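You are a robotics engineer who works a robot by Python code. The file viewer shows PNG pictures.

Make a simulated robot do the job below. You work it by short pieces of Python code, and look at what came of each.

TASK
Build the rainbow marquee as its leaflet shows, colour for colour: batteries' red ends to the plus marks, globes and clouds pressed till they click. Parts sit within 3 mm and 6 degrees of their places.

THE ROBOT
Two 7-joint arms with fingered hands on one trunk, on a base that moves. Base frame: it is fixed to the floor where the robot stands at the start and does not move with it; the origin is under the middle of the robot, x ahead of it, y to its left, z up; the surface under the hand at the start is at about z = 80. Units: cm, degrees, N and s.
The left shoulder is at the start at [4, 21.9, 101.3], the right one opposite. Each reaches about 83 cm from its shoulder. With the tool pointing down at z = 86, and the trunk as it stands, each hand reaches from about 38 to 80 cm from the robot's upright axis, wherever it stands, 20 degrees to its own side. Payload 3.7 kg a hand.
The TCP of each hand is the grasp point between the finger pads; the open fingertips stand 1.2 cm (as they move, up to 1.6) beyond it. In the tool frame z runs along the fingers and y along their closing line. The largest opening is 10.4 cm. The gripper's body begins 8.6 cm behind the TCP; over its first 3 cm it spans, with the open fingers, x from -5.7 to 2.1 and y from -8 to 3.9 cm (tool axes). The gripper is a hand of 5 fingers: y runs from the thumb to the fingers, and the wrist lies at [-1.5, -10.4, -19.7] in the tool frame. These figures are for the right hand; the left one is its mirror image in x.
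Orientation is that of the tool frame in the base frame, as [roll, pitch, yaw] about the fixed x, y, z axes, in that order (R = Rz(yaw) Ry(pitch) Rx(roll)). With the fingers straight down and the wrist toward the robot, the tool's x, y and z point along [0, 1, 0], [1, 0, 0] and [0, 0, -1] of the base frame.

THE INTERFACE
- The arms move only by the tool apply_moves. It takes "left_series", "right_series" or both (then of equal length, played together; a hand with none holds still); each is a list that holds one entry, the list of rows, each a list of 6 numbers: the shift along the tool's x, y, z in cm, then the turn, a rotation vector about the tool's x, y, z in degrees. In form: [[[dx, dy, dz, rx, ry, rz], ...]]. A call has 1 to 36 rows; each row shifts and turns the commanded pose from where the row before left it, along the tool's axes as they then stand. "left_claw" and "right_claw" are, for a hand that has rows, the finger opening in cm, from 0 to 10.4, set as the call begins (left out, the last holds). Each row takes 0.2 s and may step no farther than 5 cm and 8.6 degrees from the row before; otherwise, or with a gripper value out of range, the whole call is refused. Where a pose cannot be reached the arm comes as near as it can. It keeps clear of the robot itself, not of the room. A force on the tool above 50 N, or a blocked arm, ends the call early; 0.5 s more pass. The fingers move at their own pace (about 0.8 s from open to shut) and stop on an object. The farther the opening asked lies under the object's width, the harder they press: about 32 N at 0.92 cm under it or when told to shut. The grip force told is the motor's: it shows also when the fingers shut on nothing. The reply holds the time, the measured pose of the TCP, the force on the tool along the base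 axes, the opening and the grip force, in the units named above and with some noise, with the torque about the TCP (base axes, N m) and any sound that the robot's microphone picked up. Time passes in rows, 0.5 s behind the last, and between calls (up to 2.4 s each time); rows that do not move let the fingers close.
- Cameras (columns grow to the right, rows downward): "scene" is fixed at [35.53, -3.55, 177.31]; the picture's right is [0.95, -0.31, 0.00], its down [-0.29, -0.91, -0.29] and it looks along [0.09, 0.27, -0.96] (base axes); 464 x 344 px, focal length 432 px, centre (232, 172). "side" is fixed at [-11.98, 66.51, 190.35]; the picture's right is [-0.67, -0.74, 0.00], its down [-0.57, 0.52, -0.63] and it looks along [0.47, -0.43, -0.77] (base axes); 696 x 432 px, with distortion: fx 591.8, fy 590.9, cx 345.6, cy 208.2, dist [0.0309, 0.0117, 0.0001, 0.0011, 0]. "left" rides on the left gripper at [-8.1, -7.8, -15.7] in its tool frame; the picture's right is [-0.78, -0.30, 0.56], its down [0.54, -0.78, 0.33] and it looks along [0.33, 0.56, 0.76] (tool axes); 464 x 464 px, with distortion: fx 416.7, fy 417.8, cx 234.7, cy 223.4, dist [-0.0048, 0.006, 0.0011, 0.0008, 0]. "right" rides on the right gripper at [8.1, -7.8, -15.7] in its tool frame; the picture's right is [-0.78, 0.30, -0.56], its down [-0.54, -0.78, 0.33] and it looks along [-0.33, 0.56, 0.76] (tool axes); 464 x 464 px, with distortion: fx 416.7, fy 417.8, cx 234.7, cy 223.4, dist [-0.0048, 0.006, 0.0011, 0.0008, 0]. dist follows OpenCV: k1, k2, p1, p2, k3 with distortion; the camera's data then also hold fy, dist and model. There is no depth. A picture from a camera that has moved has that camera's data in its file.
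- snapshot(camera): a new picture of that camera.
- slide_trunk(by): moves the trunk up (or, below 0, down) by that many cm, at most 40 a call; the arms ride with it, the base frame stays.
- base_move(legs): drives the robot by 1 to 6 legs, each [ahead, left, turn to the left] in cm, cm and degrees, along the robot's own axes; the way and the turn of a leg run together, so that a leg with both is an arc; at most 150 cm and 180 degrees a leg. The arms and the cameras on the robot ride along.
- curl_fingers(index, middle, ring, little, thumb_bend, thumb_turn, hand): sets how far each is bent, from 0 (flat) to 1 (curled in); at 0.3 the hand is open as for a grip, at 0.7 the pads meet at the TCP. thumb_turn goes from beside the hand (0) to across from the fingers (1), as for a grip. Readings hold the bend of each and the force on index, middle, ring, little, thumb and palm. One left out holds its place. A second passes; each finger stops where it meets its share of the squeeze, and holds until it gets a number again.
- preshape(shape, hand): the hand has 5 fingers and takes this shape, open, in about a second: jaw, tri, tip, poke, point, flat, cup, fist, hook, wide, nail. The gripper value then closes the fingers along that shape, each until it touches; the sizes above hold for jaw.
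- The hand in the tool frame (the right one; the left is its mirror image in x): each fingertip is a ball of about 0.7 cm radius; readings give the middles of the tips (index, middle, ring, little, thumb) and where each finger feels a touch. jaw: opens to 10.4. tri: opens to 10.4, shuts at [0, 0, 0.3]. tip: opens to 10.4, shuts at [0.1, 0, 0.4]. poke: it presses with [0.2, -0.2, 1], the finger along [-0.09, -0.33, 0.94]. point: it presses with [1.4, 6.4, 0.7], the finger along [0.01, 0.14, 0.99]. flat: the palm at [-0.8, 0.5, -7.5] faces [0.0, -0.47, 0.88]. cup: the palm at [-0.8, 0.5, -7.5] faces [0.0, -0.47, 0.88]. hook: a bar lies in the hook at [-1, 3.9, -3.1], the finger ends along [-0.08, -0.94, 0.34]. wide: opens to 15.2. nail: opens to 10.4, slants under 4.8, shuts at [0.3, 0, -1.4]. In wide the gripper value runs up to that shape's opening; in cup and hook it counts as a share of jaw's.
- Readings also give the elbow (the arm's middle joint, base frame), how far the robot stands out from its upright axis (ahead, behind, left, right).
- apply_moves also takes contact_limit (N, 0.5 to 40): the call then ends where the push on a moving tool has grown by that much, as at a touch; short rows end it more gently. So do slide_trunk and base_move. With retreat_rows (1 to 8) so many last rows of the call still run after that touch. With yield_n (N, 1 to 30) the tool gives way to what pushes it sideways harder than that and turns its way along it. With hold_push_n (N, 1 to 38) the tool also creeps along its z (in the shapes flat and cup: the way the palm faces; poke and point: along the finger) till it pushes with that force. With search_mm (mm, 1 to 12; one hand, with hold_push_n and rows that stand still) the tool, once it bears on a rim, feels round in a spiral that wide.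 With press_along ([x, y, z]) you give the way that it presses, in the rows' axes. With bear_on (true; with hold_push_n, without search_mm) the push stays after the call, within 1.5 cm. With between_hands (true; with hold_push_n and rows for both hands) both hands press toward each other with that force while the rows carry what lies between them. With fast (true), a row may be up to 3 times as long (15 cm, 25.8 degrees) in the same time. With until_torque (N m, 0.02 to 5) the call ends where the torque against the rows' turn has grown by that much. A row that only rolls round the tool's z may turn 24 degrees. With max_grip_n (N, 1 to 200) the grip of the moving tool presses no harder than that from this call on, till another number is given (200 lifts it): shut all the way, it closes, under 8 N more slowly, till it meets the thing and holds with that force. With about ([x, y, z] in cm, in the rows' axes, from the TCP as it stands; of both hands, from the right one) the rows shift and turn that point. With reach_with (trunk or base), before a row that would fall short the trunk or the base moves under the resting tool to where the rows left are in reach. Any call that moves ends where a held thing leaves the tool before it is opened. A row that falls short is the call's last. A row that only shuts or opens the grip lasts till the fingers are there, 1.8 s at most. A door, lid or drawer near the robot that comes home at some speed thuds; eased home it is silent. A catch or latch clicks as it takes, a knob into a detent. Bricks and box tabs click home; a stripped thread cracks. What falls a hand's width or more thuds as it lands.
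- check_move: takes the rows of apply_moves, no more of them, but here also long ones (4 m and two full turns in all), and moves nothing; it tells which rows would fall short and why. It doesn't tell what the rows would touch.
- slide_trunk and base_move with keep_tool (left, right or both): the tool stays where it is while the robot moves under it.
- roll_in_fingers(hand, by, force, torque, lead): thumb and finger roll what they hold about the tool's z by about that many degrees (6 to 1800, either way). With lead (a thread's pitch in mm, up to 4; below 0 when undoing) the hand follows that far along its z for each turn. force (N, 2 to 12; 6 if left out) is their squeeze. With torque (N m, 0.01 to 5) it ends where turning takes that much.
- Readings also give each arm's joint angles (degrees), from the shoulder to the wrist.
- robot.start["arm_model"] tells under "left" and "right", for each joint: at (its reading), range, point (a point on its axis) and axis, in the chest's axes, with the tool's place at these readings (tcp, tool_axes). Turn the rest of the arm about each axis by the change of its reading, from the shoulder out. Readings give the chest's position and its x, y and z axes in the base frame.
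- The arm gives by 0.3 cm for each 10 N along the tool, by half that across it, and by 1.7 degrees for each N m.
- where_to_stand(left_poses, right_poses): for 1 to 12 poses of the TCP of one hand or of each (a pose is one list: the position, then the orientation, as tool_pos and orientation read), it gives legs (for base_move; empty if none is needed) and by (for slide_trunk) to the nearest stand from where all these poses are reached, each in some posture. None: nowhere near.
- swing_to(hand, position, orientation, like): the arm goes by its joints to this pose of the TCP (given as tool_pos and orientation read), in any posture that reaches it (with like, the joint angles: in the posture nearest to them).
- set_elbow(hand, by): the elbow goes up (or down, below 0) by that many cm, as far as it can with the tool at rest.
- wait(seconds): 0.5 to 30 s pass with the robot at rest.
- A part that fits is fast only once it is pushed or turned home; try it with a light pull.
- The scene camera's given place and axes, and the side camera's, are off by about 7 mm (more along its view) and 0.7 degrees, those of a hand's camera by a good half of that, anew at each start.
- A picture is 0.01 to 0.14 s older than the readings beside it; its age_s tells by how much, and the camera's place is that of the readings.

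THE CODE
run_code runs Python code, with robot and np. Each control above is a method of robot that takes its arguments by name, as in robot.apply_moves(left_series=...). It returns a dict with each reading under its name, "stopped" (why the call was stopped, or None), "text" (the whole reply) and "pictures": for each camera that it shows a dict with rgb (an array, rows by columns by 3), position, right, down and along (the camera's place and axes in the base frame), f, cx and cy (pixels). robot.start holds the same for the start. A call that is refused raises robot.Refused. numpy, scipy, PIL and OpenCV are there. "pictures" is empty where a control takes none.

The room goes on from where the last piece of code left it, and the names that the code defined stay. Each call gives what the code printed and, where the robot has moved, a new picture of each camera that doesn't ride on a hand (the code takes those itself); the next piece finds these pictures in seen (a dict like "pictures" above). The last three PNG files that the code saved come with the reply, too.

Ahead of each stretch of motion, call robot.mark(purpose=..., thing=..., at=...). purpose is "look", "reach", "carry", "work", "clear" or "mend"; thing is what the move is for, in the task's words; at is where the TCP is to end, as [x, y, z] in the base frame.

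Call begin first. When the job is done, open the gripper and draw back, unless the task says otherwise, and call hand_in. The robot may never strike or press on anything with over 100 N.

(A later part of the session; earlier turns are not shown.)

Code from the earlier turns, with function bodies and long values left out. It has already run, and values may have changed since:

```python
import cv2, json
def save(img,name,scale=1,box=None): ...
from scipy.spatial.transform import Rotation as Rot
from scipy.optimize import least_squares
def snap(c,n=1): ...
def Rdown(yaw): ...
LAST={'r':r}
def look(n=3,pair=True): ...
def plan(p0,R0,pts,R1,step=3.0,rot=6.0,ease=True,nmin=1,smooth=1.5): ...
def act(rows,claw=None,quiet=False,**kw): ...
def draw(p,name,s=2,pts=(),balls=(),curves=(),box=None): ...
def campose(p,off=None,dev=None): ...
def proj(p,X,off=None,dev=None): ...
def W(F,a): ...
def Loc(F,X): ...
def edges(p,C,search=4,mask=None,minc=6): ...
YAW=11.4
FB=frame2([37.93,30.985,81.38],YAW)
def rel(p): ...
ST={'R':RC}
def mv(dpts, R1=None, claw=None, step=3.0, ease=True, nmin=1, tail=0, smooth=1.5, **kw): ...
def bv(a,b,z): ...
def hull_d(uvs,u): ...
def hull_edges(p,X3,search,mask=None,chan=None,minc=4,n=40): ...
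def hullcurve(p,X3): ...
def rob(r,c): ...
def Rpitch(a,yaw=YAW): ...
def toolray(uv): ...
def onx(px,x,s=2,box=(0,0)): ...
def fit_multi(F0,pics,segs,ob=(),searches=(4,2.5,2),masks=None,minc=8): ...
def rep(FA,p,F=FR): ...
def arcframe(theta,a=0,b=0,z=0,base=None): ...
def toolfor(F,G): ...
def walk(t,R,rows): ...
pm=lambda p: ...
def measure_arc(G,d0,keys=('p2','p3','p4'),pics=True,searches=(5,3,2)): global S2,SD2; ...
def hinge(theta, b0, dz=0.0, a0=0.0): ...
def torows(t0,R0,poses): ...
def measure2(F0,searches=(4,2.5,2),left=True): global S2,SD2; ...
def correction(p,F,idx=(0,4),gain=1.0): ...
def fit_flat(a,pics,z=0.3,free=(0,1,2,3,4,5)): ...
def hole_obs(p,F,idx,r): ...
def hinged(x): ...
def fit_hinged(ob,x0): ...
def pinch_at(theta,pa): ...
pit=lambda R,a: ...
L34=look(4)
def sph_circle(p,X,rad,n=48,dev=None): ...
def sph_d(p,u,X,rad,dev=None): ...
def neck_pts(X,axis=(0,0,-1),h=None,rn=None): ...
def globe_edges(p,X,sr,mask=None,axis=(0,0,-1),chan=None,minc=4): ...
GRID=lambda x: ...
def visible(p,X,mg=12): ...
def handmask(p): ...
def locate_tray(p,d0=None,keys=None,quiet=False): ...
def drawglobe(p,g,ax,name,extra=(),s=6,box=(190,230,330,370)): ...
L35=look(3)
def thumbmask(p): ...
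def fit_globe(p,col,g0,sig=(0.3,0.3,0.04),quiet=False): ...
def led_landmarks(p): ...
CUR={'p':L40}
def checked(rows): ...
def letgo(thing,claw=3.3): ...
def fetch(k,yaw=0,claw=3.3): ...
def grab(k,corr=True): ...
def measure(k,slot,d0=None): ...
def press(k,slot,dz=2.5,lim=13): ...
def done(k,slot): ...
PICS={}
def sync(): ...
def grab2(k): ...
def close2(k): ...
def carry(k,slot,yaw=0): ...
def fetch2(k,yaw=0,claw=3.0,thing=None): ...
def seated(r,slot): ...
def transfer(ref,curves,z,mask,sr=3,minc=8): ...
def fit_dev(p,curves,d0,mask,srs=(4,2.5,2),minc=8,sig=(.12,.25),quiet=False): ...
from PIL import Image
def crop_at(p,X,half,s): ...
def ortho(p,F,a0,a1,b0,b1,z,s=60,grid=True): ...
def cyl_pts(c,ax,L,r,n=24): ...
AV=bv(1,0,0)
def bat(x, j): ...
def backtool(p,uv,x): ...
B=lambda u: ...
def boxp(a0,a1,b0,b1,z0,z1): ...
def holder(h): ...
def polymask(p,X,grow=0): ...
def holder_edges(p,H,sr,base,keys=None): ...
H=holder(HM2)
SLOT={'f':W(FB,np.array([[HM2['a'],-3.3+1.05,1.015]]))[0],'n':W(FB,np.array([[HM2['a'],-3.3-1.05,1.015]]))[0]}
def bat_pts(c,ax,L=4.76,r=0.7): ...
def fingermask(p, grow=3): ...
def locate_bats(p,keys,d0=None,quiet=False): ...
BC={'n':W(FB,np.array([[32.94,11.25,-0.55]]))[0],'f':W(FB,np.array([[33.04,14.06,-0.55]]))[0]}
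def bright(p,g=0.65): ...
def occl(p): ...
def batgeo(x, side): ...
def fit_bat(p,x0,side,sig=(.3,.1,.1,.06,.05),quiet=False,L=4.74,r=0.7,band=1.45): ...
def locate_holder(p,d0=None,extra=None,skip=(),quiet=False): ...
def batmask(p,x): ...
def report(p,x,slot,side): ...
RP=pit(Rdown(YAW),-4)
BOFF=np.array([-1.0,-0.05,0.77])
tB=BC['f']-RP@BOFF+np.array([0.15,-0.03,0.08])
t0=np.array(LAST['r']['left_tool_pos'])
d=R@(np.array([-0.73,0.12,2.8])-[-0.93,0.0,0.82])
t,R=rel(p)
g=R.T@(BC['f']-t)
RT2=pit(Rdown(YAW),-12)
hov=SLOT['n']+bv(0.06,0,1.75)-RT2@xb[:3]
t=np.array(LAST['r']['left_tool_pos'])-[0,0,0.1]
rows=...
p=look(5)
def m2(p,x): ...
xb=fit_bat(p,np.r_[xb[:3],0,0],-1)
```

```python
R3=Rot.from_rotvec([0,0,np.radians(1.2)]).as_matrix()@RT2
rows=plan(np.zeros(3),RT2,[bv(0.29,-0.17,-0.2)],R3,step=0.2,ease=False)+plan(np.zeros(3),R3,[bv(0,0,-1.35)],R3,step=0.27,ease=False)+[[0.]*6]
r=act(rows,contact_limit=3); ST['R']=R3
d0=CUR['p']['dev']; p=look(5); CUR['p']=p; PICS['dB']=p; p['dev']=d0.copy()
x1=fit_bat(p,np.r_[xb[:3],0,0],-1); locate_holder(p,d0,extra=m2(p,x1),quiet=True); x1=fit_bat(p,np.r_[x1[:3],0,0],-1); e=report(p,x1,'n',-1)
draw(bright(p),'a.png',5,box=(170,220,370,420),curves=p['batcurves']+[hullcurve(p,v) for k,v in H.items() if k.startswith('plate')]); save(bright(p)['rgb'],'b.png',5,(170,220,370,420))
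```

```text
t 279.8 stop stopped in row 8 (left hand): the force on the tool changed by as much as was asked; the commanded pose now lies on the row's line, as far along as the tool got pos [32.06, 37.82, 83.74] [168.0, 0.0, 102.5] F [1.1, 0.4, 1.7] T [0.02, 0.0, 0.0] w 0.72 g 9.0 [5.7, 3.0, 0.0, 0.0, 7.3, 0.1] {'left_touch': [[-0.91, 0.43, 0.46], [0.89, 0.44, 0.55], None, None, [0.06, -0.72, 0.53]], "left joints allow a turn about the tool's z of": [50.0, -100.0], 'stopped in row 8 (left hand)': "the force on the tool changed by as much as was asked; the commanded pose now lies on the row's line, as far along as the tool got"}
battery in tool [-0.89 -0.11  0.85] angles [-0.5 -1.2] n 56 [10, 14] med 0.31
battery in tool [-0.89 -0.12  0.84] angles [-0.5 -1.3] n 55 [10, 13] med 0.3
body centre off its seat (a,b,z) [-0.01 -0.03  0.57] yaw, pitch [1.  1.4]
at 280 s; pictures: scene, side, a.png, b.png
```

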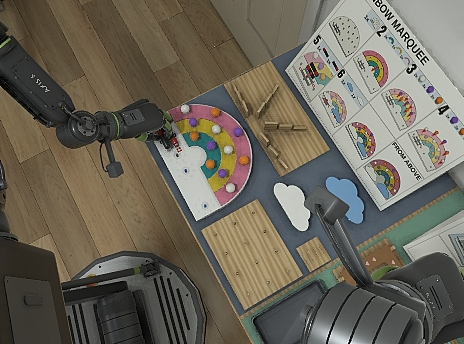

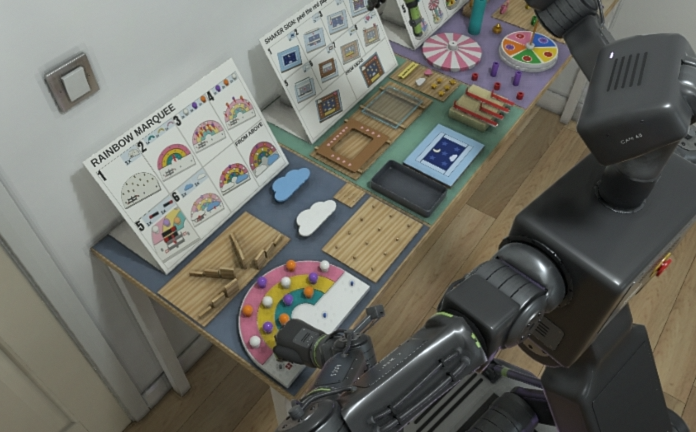

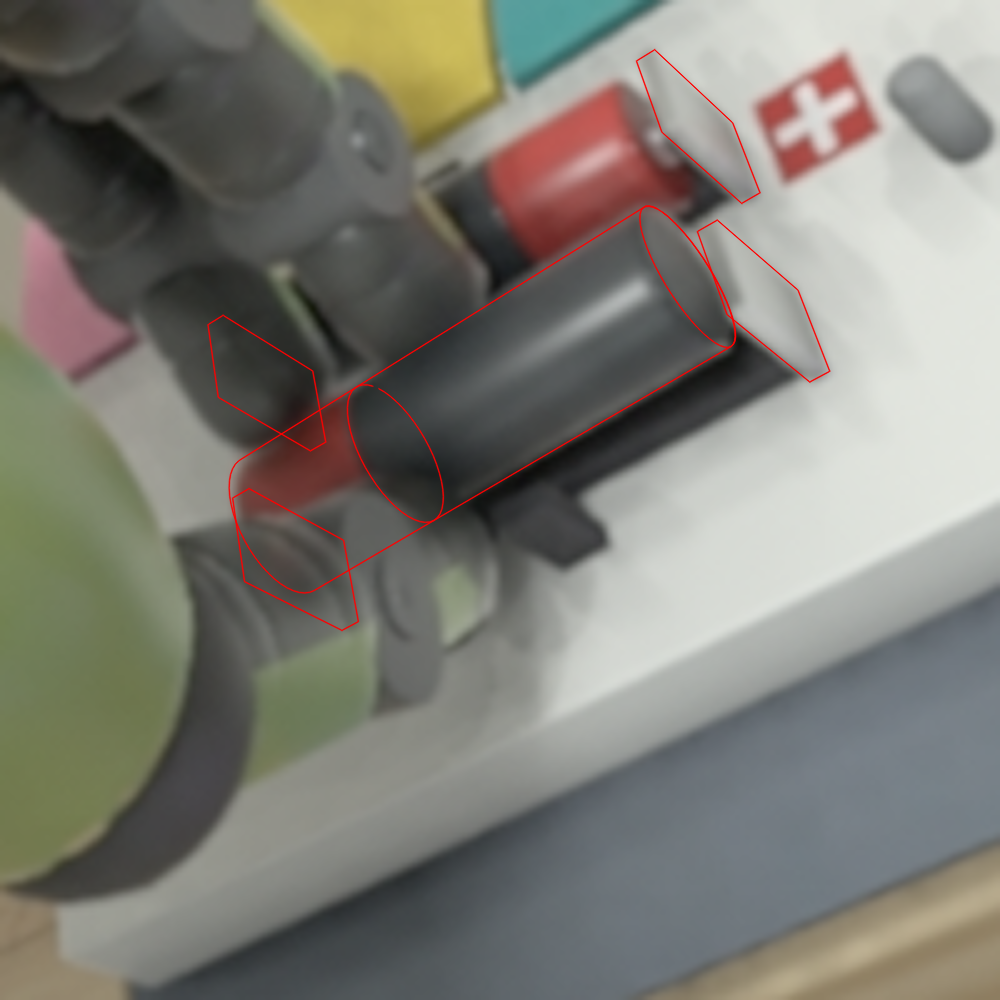

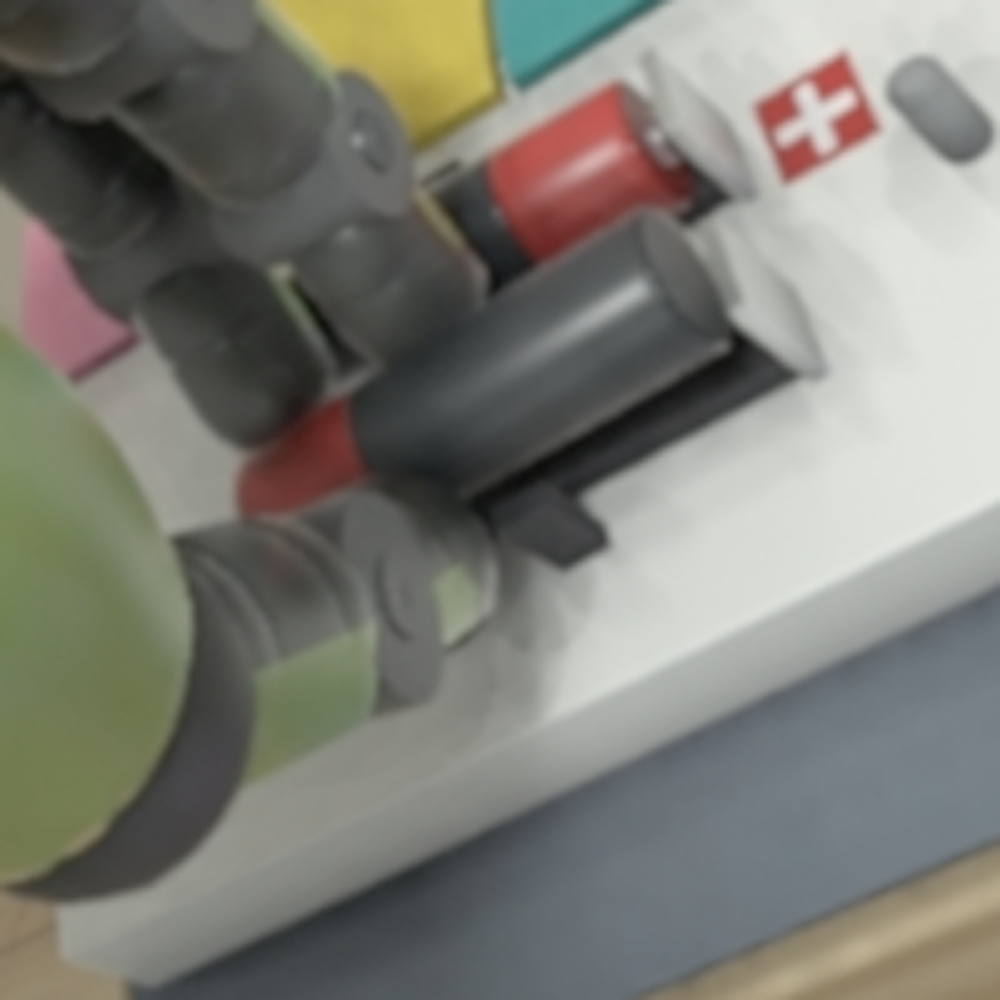

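```python
robot.mark(purpose='work',thing='battery',at=list(SLOT['n']-RT2@np.array([0,0,1.6])))
rows=[[0.]*6]+plan(np.zeros(3),ST['R'],[bv(0.15,0,0.6),bv(0.89,-0.2,0.95)],ST['R'],step=0.7,smooth=0.3)
r=act(rows,claw=1.6)
d0=CUR['p']['dev']; p=look(5); CUR['p']=p; p['dev']=d0.copy(); t,R=rel(p)
xs=np.r_[R.T@(SLOT['n']+bv(0.06,0,0.45)-t),0,0]
locate_holder(p,d0,extra=m2(p,xs),quiet=True); t,R=rel(p); xs=np.r_[R.T@(SLOT['n']+bv(0.06,0,0.45)-t),(R.T@AV)[1:]]
x2=fit_bat(p,xs,-1,sig=(.2,.05,.2,.03,.05)); e=report(p,x2,'n',-1)
draw(bright(p),'a.png',5,box=(170,220,370,420),curves=p['batcurves'])
```

```text
t 281.4 stop None pos [32.11, 36.93, 84.72] [168.0, -0.1, 102.5] F [-0.3, -0.1, -0.4] T [-0.03, 0.0, 0.01] w 1.5 g 0.0 [0.0, 0.1, 0.0, 0.0, 0.1, 0.0] {"left joints allow a turn about the tool's z of": [50.0, -70.0]}
battery in tool [ 0.06 -0.15  1.81] angles [-1.2 -4.8] n 65 [8, 12] med 0.36
body centre off its seat (a,b,z) [-0.04 -0.01  0.53] yaw, pitch [-0.6  4.7]
at 281 s; pictures: scene, side, a.png
```

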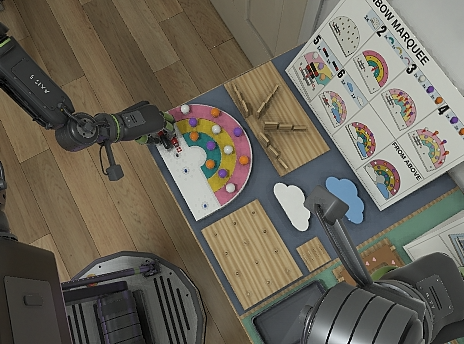

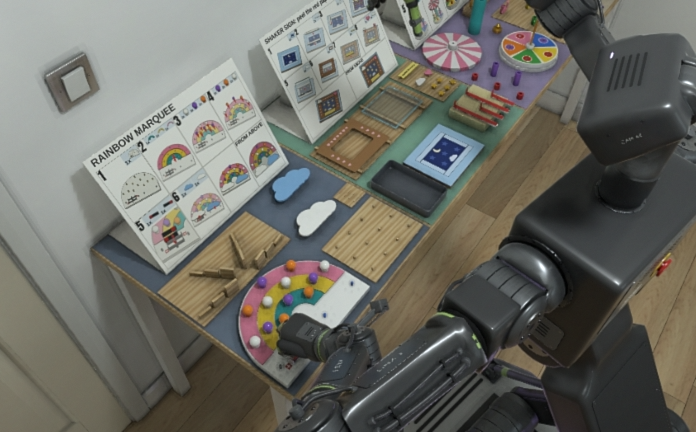

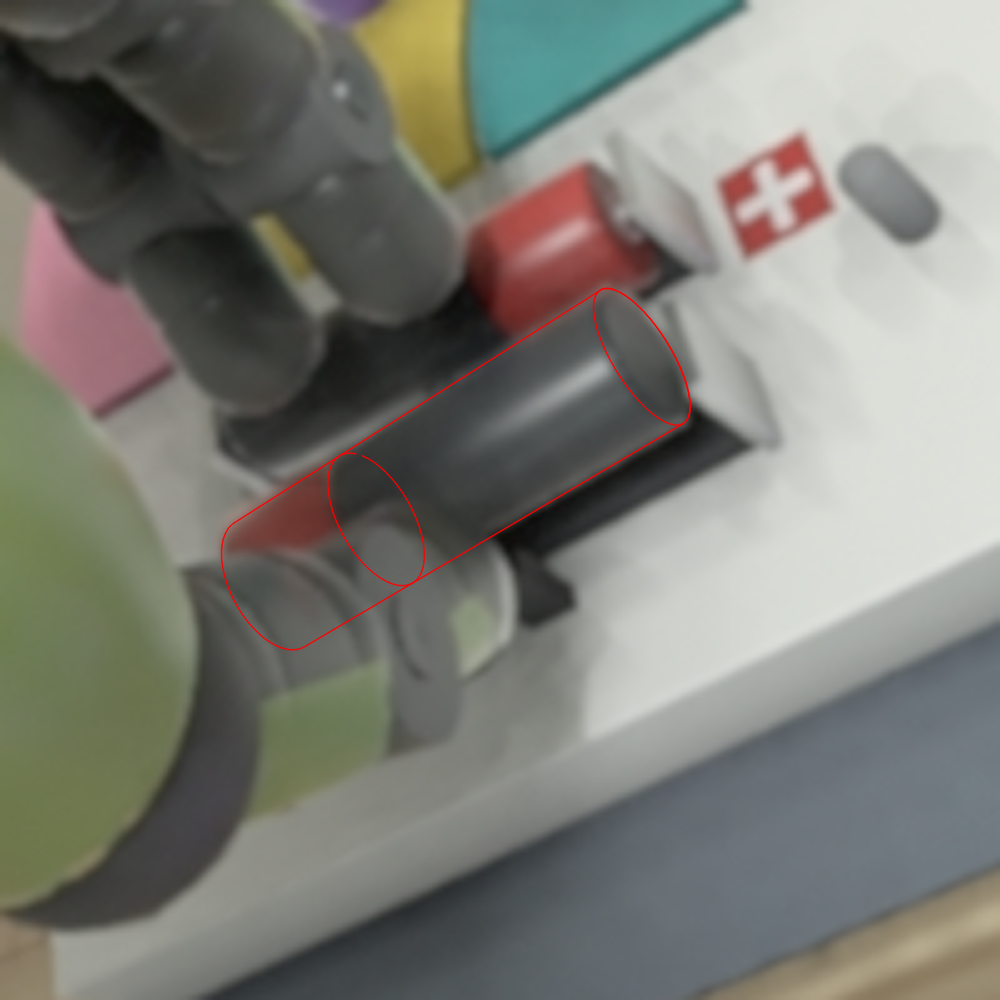

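```python
r=act([[0.]*6]+plan(np.zeros(3),ST['R'],[bv(0,-0.08,-1.6)],ST['R'],step=0.27,ease=False)+[[0.]*6],claw=0.1,contact_limit=14); print(r.get('heard'))
d0=CUR['p']['dev']; p=look(5); CUR['p']=p; p['dev']=d0.copy(); t,R=rel(p)
xs=np.r_[R.T@(SLOT['n']+0.06*AV-t),0,0]
locate_holder(p,d0,extra=m2(p,xs)|batmask(p,xs-[0,0,0.4,0,0]),quiet=True)
draw(bright(p),'a.png',5,box=(170,220,370,420),curves=[hullcurve(p,bat_pts(SLOT['f']-0.06*AV,AV)),hullcurve(p,bat_pts(SLOT['n']+0.06*AV,AV))])
```

```text
t 283.9 stop stopped in row 8 (left hand): the force on the tool changed by as much as was asked; the commanded pose now lies on the row's line, as far along as the tool got pos [32.13, 36.9, 84.25] [167.4, -0.1, 102.4] F [0.3, -0.4, 2.6] T [0.01, -0.03, -0.01] w 0.0 g 5.0 [0.0, 3.2, 0.0, 0.0, 0.1, 0.0] {'left_touch': [None, [0.41, 0.08, 0.75], None, None, None], "left joints allow a turn about the tool's z of": [50.0, -70.0], 'heard': 'snap', 'stopped in row 8 (left hand)': "the force on the tool changed by as much as was asked; the commanded pose now lies on the row's line, as far along as the tool got"}
snap
at 284 s; pictures: scene, side, a.png
```

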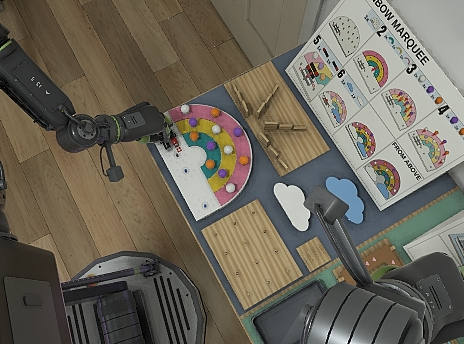

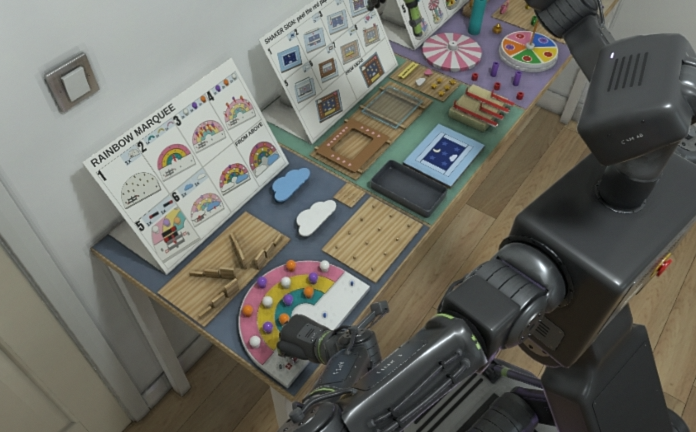

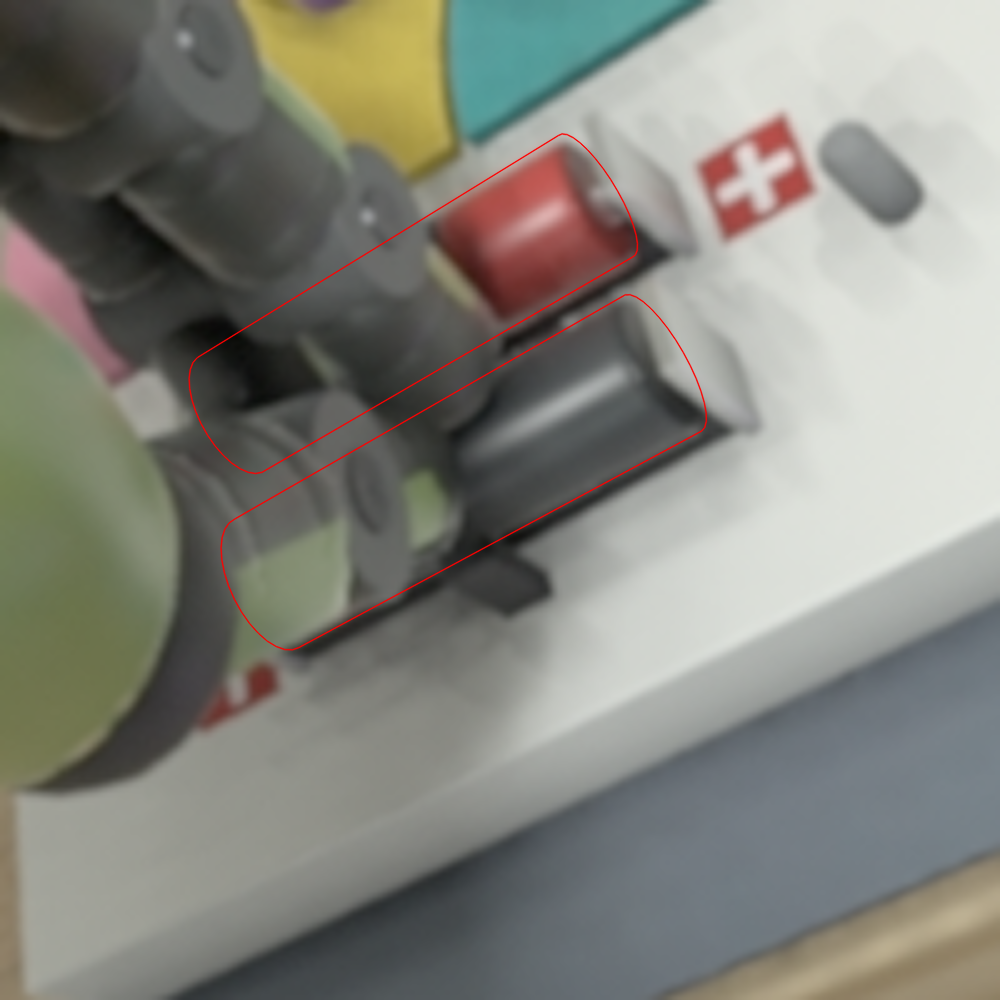

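```python
print(Loc(FB,np.array([[55,12,82],[66,10,82]])))
CP={k:PICS[k] for k in ['hW0','lW0','cW0','hP2','cP2','hO1','cO1','hP3','hW1','hO2','cO2','hW3','p4','hA','hB']}
CP['L34']=L34; CP['L35']=L35
def sheet(keys,a0,a1,b0,b1,z,s,cols,name):
    ims=[]
    for k in keys:
        im=ortho(bright(CP[k],0.7),FB,a0,a1,b0,b1,z,s); cv2.putText(im,k,(30,18),0,0.6,(255,0,0),2); ims.append(im)
    while len(ims)%cols: ims.append(np.zeros_like(ims[0]))
    Image.fromarray(np.vstack([np.hstack(ims[i:i+cols]) for i in range(0,len(ims),cols)])).save(name)
sheet(['L34','L35','hW0','lW0','cP2','cO1'],14,30,9,18,0.6,38,2,'a.png')
sheet(['hP3','hW1','hO2','cO2','hW3','cO1'],18,34,19,28,0.6,38,2,'b.png')
for k in CP: print(k,Loc(FB,campose(CP[k])[1])[0].round(1),end='; ')
```

```text
[[21.98 12.98  0.62]
 [26.12 23.37  0.62]]
hW0 [ 31.1 -12.2  18.8]; lW0 [ 31.4 -12.   16.1]; cW0 [ 31.5 -12.1  16.6]; hP2 [31.6 -7.2 18.7]; cP2 [31.4 -7.1 16.3]; hO1 [ 36.4 -12.2  18.2]; cO1 [ 36.3 -12.1  16.5]; hP3 [31.4 -2.2 18.4]; hW1 [36.3 -7.3 18.2]; hO2 [ 40.6 -13.   18.6]; cO2 [ 40.6 -12.7  16.4]; hW3 [41.4 -7.1 18.2]; p4 [19.5 -3.9 19.5]; hA [40.1  0.4 15.6]; hB [40.3  5.2 17.3]; L34 [ 26.4 -12.5  20.5]; L35 [ 26.5 -12.   16.4];
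at 284 s; pictures: a.png, b.png
```

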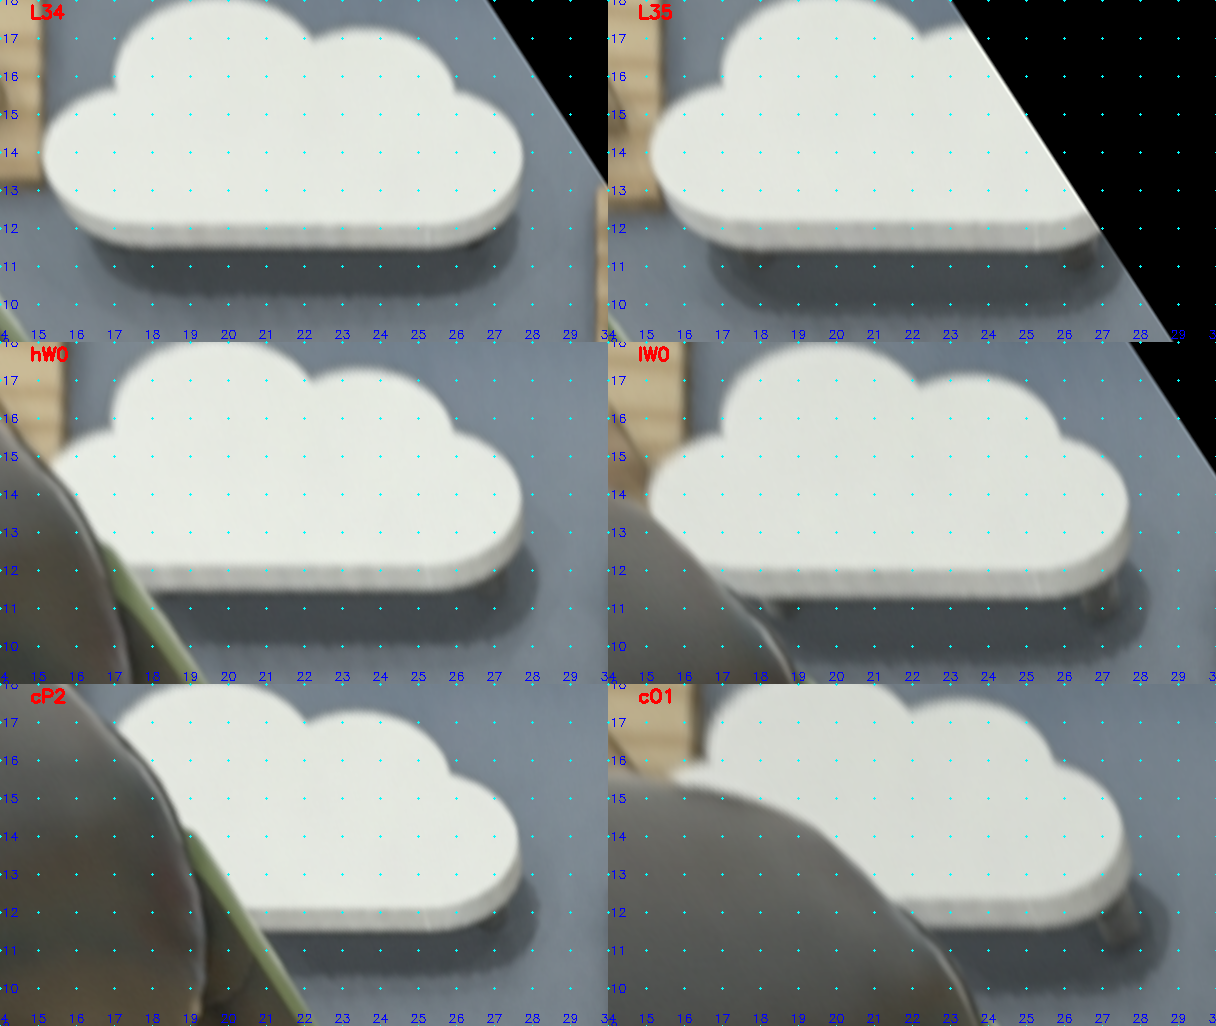

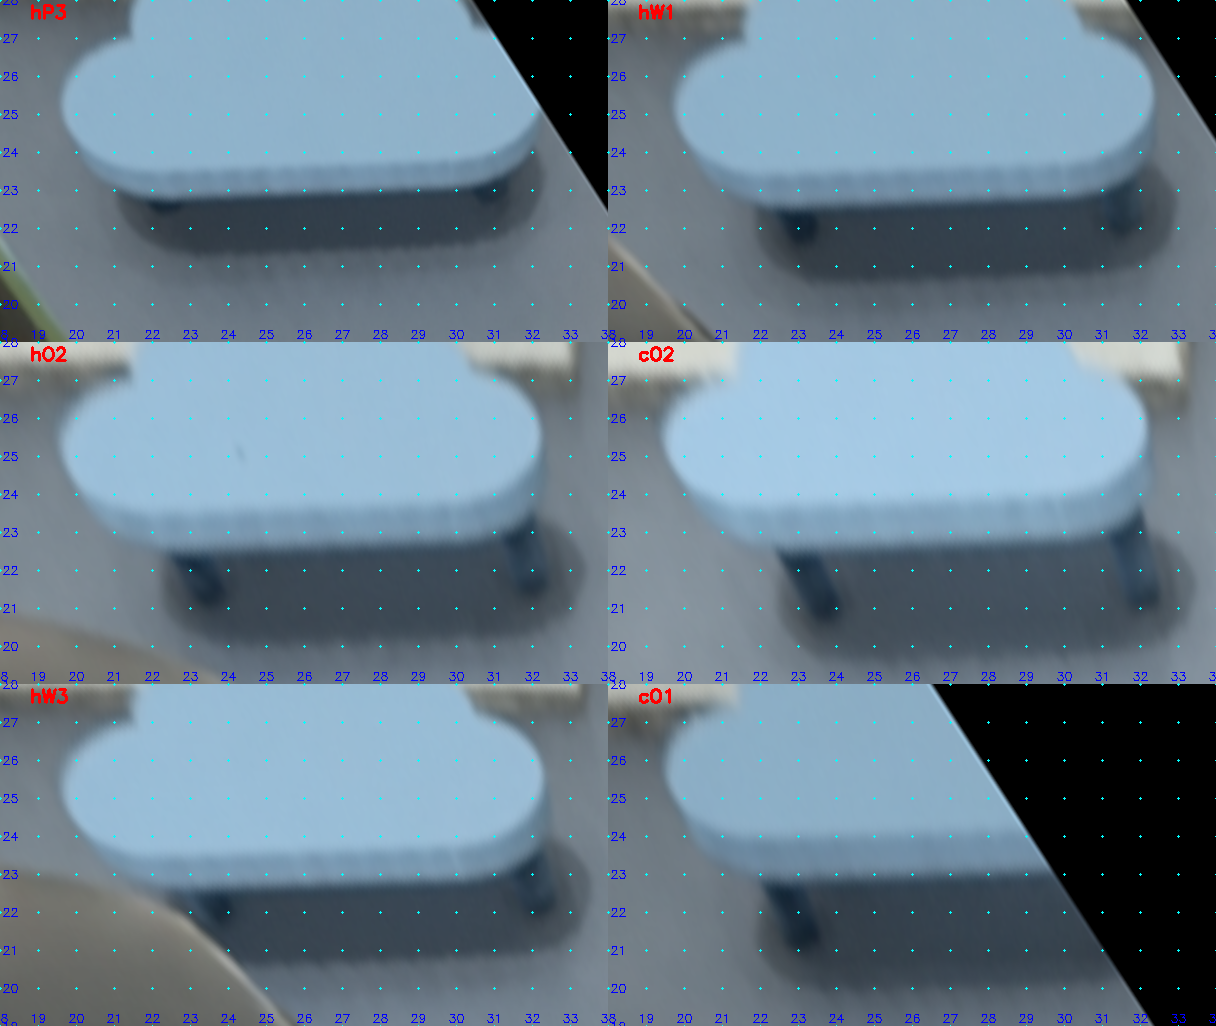

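```python
CM=dict(c1=3.95,ra=2.35,rb=1.8,x2=-1.75,y2=2.15,a2=2.7,b2=2.05,x3=2.0,y3=1.5,a3=2.45,b3=1.9,th=0.5,sa=0.0,sb=0.0,sr=0.5,sl=1.7)
def ell(cx,cy,a,b,t0,t1,n):
    t=np.radians(np.linspace(t0,t1,n)); P_=np.c_[cx+a*np.cos(t),cy+b*np.sin(t),0*t]; N=np.c_[np.cos(t)/a,np.sin(t)/b,0*t]; return P_,N/np.linalg.norm(N,axis=1)[:,None]
def cloud_segs(c):
    x=np.linspace(-c['c1'],c['c1'],30)
    return [(np.c_[x,0*x-c['rb'],0*x],np.tile([0,-1.,0],(30,1))),ell(c['c1'],0,c['ra'],c['rb'],-86,68,24),ell(c['x3'],c['y3'],c['a3'],c['b3'],16,112,18),ell(c['x2'],c['y2'],c['a2'],c['b2'],34,180,24),ell(-c['c1'],0,c['ra'],c['rb'],102,266,24)]
def cframe(x): # a,b,z(top),yaw in board axes
    return (FB[0]@Rot.from_rotvec([0,0,np.radians(x[3])]).as_matrix(),W(FB,np.array([x[:3]]))[0])
def sock(c,s):
    a=np.linspace(0,2*np.pi,24,endpoint=False); q=np.c_[c['sa']+s*4.783+c['sr']*np.cos(a),c['sb']+c['sr']*np.sin(a),0*a]
    return np.vstack([q-[0,0,c['th']],q-[0,0,c['th']+c['sl']]])
def cloud_mask(p,F,c,grow=0):
    m=np.zeros(p['rgbf'].shape[:2],np.uint8); P_=np.vstack([s[0] for s in cloud_segs(c)])
    for dz in np.linspace(0,c['th'],4): cv2.fillPoly(m,[(np.clip(proj(p,W(F,P_-[0,0,dz])),-2000,2000)*8).astype(np.int32)],1,shift=3)
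    return cv2.dilate(m,np.ones((2*grow+1,)*2,np.uint8)) if grow else m
def cloud_obs(p,F,c,sr,m,minc=5,socks=True,top=True):
    cam=Loc(F,campose(p)[1])[0]; out=[]
    for j,(P_,N) in enumerate(cloud_segs(c)):
        v=cam-P_; facing=(N*v).sum(1)/np.linalg.norm(v,axis=1)
        wpx=np.abs(facing)*c['th']*417/np.linalg.norm(v,axis=1)
        for lev in(0,1):
            sel=(facing<0)|((wpx>3.2)&top&(sr<3.5)) if lev==0 else (facing>0)&((wpx>3.2)|(wpx<1.2))
            i,u,n=edges(p,W(F,P_-[0,0,lev*c['th']]),min(sr,1.8) if lev==0 and (facing>0).all() else sr,m,minc if lev else minc*0.6)
            k=sel[i] if len(i) else []
            if np.sum(k): out.append(('o',j,lev,i[k],u[k],n[k]))
    if socks:
        mm=m|cloud_mask(p,F,c,2)
        for s in(-1,1):
            e=hull_edges(p,W(F,sock(c,s)),min(sr,2.5),mm,[.33,.33,.33],minc=0.8,n=60)
            if len(e)>5: out.append(('s',s,e))
    return out
def cloud_res(p,F,c,obs,dev=None,segs=None):
    segs=segs or cloud_segs(c); r=[]
    for o in obs:
        if o[0]=='o': _,j,lev,i,u,n=o; r.append(((proj(p,W(F,segs[j][0][i]-[0,0,lev*c['th']]),dev=dev)-u)*n).sum(1))
        else: r.append(hull_d(proj(p,W(F,sock(c,o[1])),dev=dev),o[2]))
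    return np.concatenate(r) if r else np.zeros(0)
def cloud_curves(p,F,c,socks=True):
    P_=np.vstack([s[0] for s in cloud_segs(c)]); P_=np.vstack([P_,P_[:1]])
    return [W(F,P_),W(F,P_-[0,0,c['th']])]+([hullcurve(p,W(F,sock(c,s))) for s in(-1,1)] if socks else [])
CX={'w':np.array([21.45,13.9,0.65,0.]),'b':np.array([25.95,25.35,0.65,1.5])}
CP.update({k:PICS[k] for k in ['y3','p3','hW2','cW1','hA','lA']}); ck=[k for k in CP if k not in('hA','lA','hB','cO1','cO2','cW0','p4')]
cm=list(CM); DV0={k:CP[k]['dev'].copy() for k in ck}; y=np.r_[[CM[k] for k in cm],CX['w'],CX['b'],np.zeros(6*len(ck))]; y0=y.copy()
def unp(y): return dict(zip(cm,y[:16])),{'w':cframe(y[16:20]),'b':cframe(y[20:24])},y[24:].reshape(-1,6)
from scipy.sparse import lil_matrix
for sr in(5,3,2):
    c,Fs,d=unp(y); OB=[]
    for ik,k in enumerate(ck):
        q=CP[k]; q['dev']=DV0[k]+d[ik]
        for w in 'wb':
            o=cloud_obs(q,Fs[w],c,sr,handmask(q),socks=sr<5)
            if o: OB.append((ik,w,o))
    def f(y):
        c,Fs,d=unp(y); sg=cloud_segs(c)
        r=[cloud_res(CP[ck[ik]],Fs[w],c,o,DV0[ck[ik]]+d[ik],sg) for ik,w,o in OB]
        return np.r_[rob(np.concatenate(r),0.5 if sr<5 else 1.5),(y[:24]-y0[:24])/0.5,(d/np.array([.05]*3+[.08]*3)).ravel(),(y[18]-y[22])*100,(y[18]-c['th']-c['sl']+1.5)/0.03]
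    s=least_squares(f,y,max_nfev=8); y=s.x
c,Fs,d=unp(y); CM2={k:float(round(v,3)) for k,v in c.items()}; print(CM2,y[16:24],np.median(np.abs(s.fun)),[(ck[ik],w,[ (z[1],len(z[2])) for z in o if z[0]=='s']) for ik,w,o in OB])
for ik,k in enumerate(ck): CP[k]['dev']=DV0[k]+d[ik]
CF=Fs
draw(bright(CP['lW0']),'a.png',6,box=(70,0,240,160),curves=cloud_curves(CP['lW0'],CF['w'],CM2)+cloud_curves(CP['lW0'],CF['b'],CM2))
draw(bright(CP['hO2']),'b.png',8,box=(30,35,150,160),curves=cloud_curves(CP['hO2'],CF['b'],CM2))
```

```text
{'c1': 3.713, 'ra': 2.504, 'rb': 1.777, 'x2': -1.629, 'y2': 2.006, 'a2': 2.732, 'b2': 2.079, 'x3': 2.101, 'y3': 1.494, 'a3': 2.373, 'b3': 1.787, 'th': 0.481, 'sa': 0.051, 'sb': -0.299, 'sr': 0.478, 'sl': 1.886} [21.48 13.54  0.86 -0.21 26.15 24.94  0.85  1.81] 0.10030226944227634 [('hW0', 'w', [(1, 12)]), ('hW0', 'b', [(-1, 11)]), ('lW0', 'w', [(1, 18)]), ('lW0', 'b', [(-1, 11)]), ('hP2', 'w', [(1, 10)]), ('hP2', 'b', [(-1, 11), (1, 7)]), ('cP2', 'w', [(1, 12)]), ('cP2', 'b', [(-1, 12)]), ('hO1', 'w', [(1, 14)]), ('hO1', 'b', [(-1, 15), (1, 15)]), ('hP3', 'w', [(1, 12)]), ('hP3', 'b', [(-1, 14), (1, 20)]), ('hW1', 'w', []), ('hW1', 'b', [(-1, 12), (1, 16)]), ('hO2', 'b', [(-1, 10), (1, 20)]), ('hW3', 'b', [(1, 19)]), ('L34', 'w', [(-1, 10), (1, 14)]), ('L34', 'b', [(-1, 21)]), ('L35', 'w', [(-1, 10), (1, 21)]), ('y3', 'w', [(-1, 11)]), ('p3', 'w', []), ('p3', 'b', [(-1, 9)]), ('hW2', 'b', [(1, 15)]), ('cW1', 'w', []), ('cW1', 'b', [(-1, 15), (1, 16)])]
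at 284 s; pictures: a.png, b.png
```

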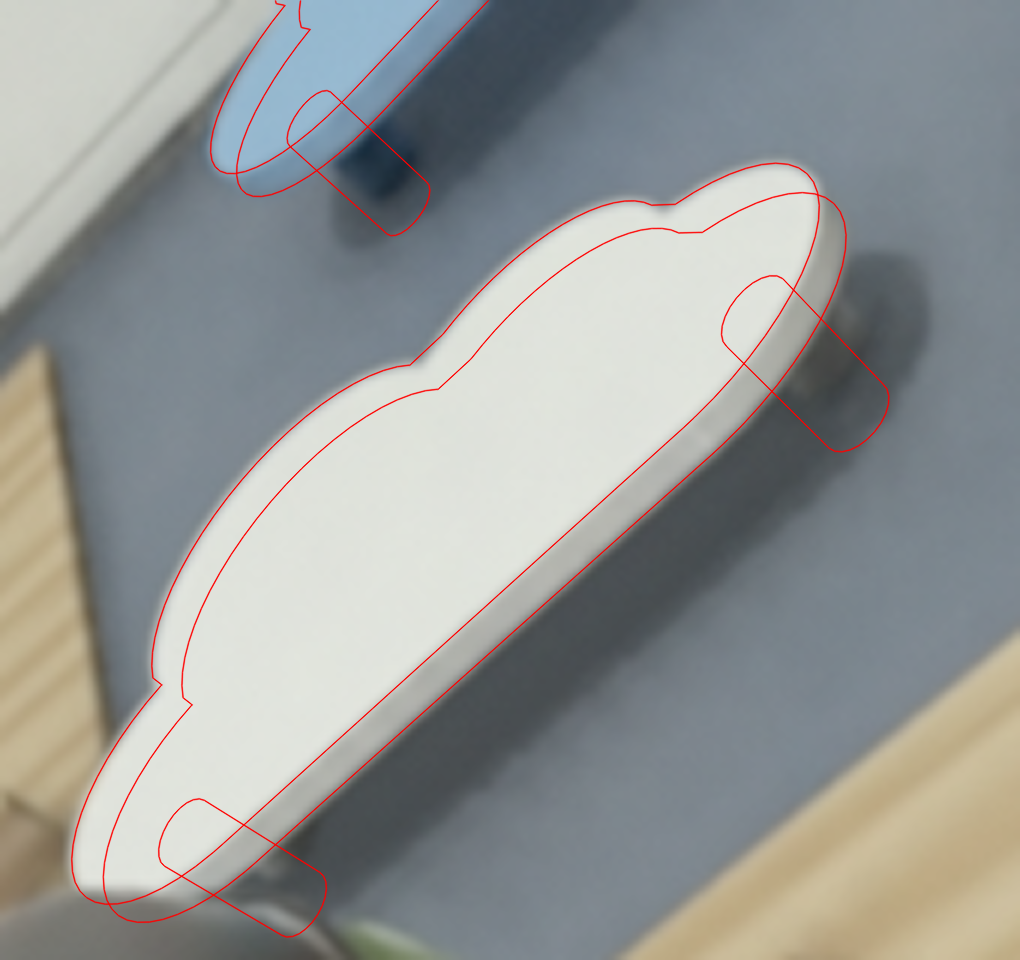

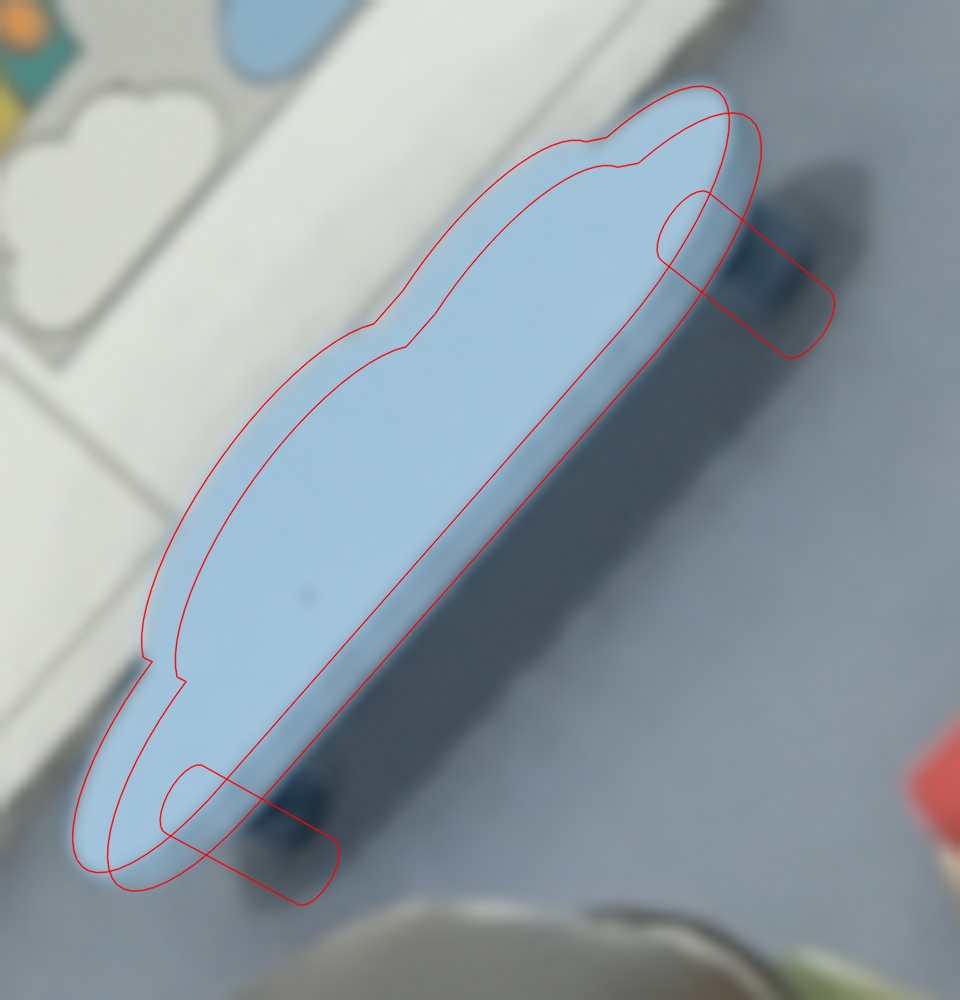

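```python
def enh(p,X,half=20,s=9,curves=(),lo=None):
    u=proj(p,X)[0]; x0,y0_=int(u[0]-half),int(u[1]-half); im=p['rgbf']; pad=np.pad(im,((60,60),(60,60),(0,0)),mode='edge')
    c=pad[y0_+60:y0_+60+2*half,x0+60:x0+60+2*half]; g=c.mean(2); l=np.percentile(g,0.5); h=l+ (lo or 50)
    a=np.clip((c-l+6)/(h-l)*255,0,255).astype(np.uint8); a=np.array(Image.fromarray(a).resize((2*half*s,)*2,Image.BICUBIC))
    for C in curves:
        uv=(proj(p,C)+0.5-[x0,y0_])*s; cv2.polylines(a,[(uv*8).astype(np.int32)],False,(255,0,0),1,cv2.LINE_AA,3)
    return a
def socksheet(c,lst,name,show=True):
    ims=[]
    for k,w,sd in lst:
        q=CP[k]; X=W(CF[w],np.array([[sd*4.783,c['sb'],-c['th']-c['sl']]]))
        a=enh(q,X,16,9,[hullcurve(q,W(CF[w],sock(c,sd)))] if show else []); cv2.putText(a,f'{k} {w} {sd}',(5,18),0,0.6,(255,255,0),2); ims.append(a)
    Image.fromarray(np.vstack([np.hstack(ims[i:i+4]) for i in range(0,len(ims),4)])).save(name)
SL=[('lW0','w',1),('lW0','b',-1),('hO2','b',1),('hO2','b',-1),('hO1','w',1),('hO1','b',-1),('hW1','b',-1),('hW1','b',1),('L35','w',1),('L35','w',-1),('L34','b',-1),('hW3','b',1)]
c=dict(CM2); c.update(sa=0,sb=0.55,sr=0.5)
socksheet(c,SL,'a.png'); socksheet(c,SL,'b.png',False)
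```

```text
at 284 s; pictures: a.png, b.png
```

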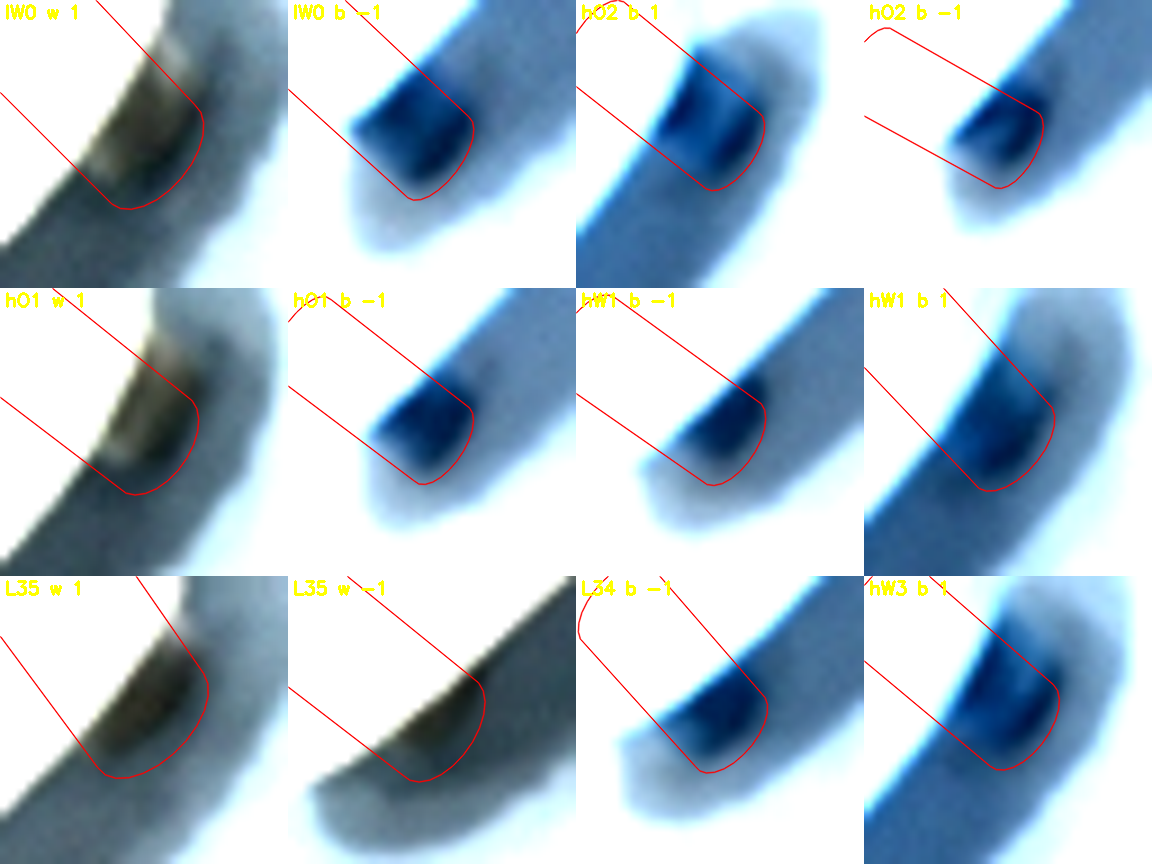

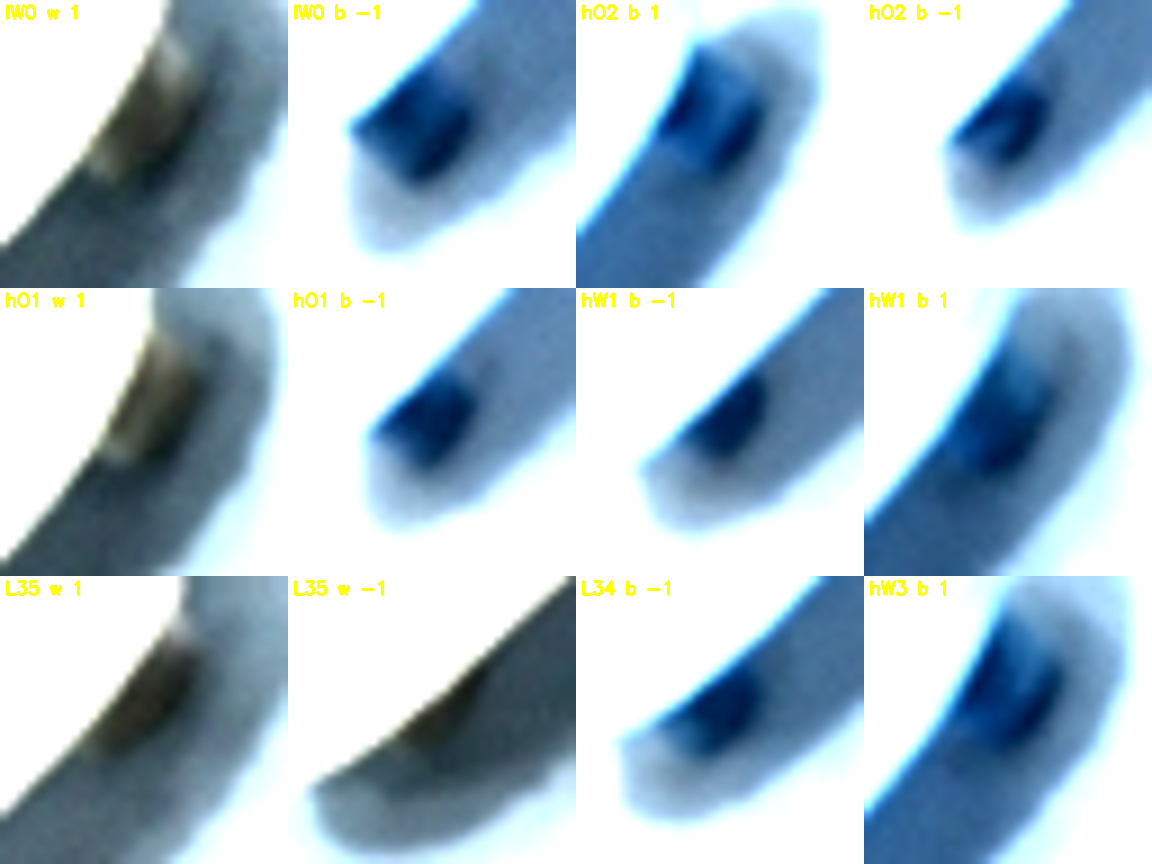

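```python
from scipy.ndimage import gaussian_filter
def soft(p,X3list,x0,y0_,n,sig,poly=False):
    ss=6; m=np.zeros((n*ss,n*ss),np.uint8)
    for X3 in X3list:
        uv=((proj(p,X3)+0.5-[x0,y0_])*ss-0.5)*64
        if poly: cv2.fillPoly(m,[np.clip(uv,-1e6,1e6).astype(np.int32)],255,cv2.LINE_AA,6)
        else: cv2.fillConvexPoly(m,cv2.convexHull(uv.astype(np.int32)),255,cv2.LINE_AA,6)
    return gaussian_filter(m.reshape(n,ss,n,ss).mean((1,3))/255,sig)
PAT=[]
for k in ck:
    q=CP[k]
    for w in 'wb':
        for sd in(-1,1):
            c=dict(CM2); c.update(sa=0,sb=0.7); X=W(CF[w],np.array([[sd*4.783,0.7,-2.36]])); u=proj(q,X)[0]; x0,y0_=int(u[0]-14),int(u[1]-14)
            if x0<0 or y0_<0 or x0>436 or y0_>436: continue
            valid=((cloud_mask(q,CF[w],c,3)|handmask(q))[y0_:y0_+28,x0:x0+28]==0); sm=soft(q,[W(CF[w],sock(c,sd))],x0,y0_,28,1.0)
            valid&=gaussian_filter(sm,2.0)>0.03
            if (sm*valid).sum()<12: continue
            im=q['rgbf'][y0_:y0_+28,x0:x0+28]; ch=(im[...,2]-im[...,0])/(im.sum(2)/3+8)
            PAT.append((k,w,sd,x0,y0_,valid,ch))
print(len(PAT))
def cost(sa,sb,sl,sr=0.5,sel=None):
    c=dict(CM2); c.update(sa=sa,sb=sb,sl=sl,sr=sr); r=[]
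    for k,w,sd,x0,y0_,valid,ch in PAT:
        if sel and w!=sel: continue
        sm=soft(CP[k],[W(CF[w],sock(c,sd))],x0,y0_,28,1.1); A=np.c_[np.ones(valid.sum()),sm[valid]]; co=np.linalg.lstsq(A,ch[valid],rcond=None)[0]; r.append((A@co-ch[valid])/ch[valid].std())
    return np.concatenate(r)
for sel in('w','b',None):
    s=least_squares(lambda v:cost(*v,sel=sel),[0,0.7,1.88,0.5],diff_step=None,x_scale=0.1,jac=lambda v:np.array([(cost(*(v+e),sel=sel)-cost(*(v-e),sel=sel))/0.06 for e in np.eye(4)*0.03]).T,max_nfev=12)
    J=s.jac; print(sel,s.x,np.sqrt(np.diag(np.linalg.inv(J.T@J))*np.mean(s.fun**2))*2,np.mean(s.fun**2))
    s=least_squares(lambda v:cost(v[0],v[1],1.88,v[2],sel=sel),[0,0.7,0.5],jac=lambda v:np.array([(cost((v+e)[0],(v+e)[1],1.88,(v+e)[2],sel=sel)-cost((v-e)[0],(v-e)[1],1.88,(v-e)[2],sel=sel))/0.06 for e in np.eye(3)*0.03]).T,max_nfev=12); print('  z fixed',s.x,np.mean(s.fun**2))
save(PICS['hA']['rgb'],'a.png',8,(65,35,190,160)); save(PICS['hB']['rgb'],'b.png',2)
```

```text
23
w [-0.02  1.24  2.05  0.59] [0.01 0.04 0.03 0.01] 0.0798991467266529
  z fixed [0.02 1.04 0.61] 0.0921350070629375
b [-0.07  1.38  2.16  0.54] [0.01 0.05 0.03 0.01] 0.12420692188374845
  z fixed [0.04 0.9  0.53] 0.15268702217708383
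None [-0.04  1.29  2.1   0.56] [0.01 0.03 0.02 0.01] 0.11516868004355213
  z fixed [0.04 0.96 0.55] 0.14207096892492543
at 284 s; pictures: a.png, b.png
```

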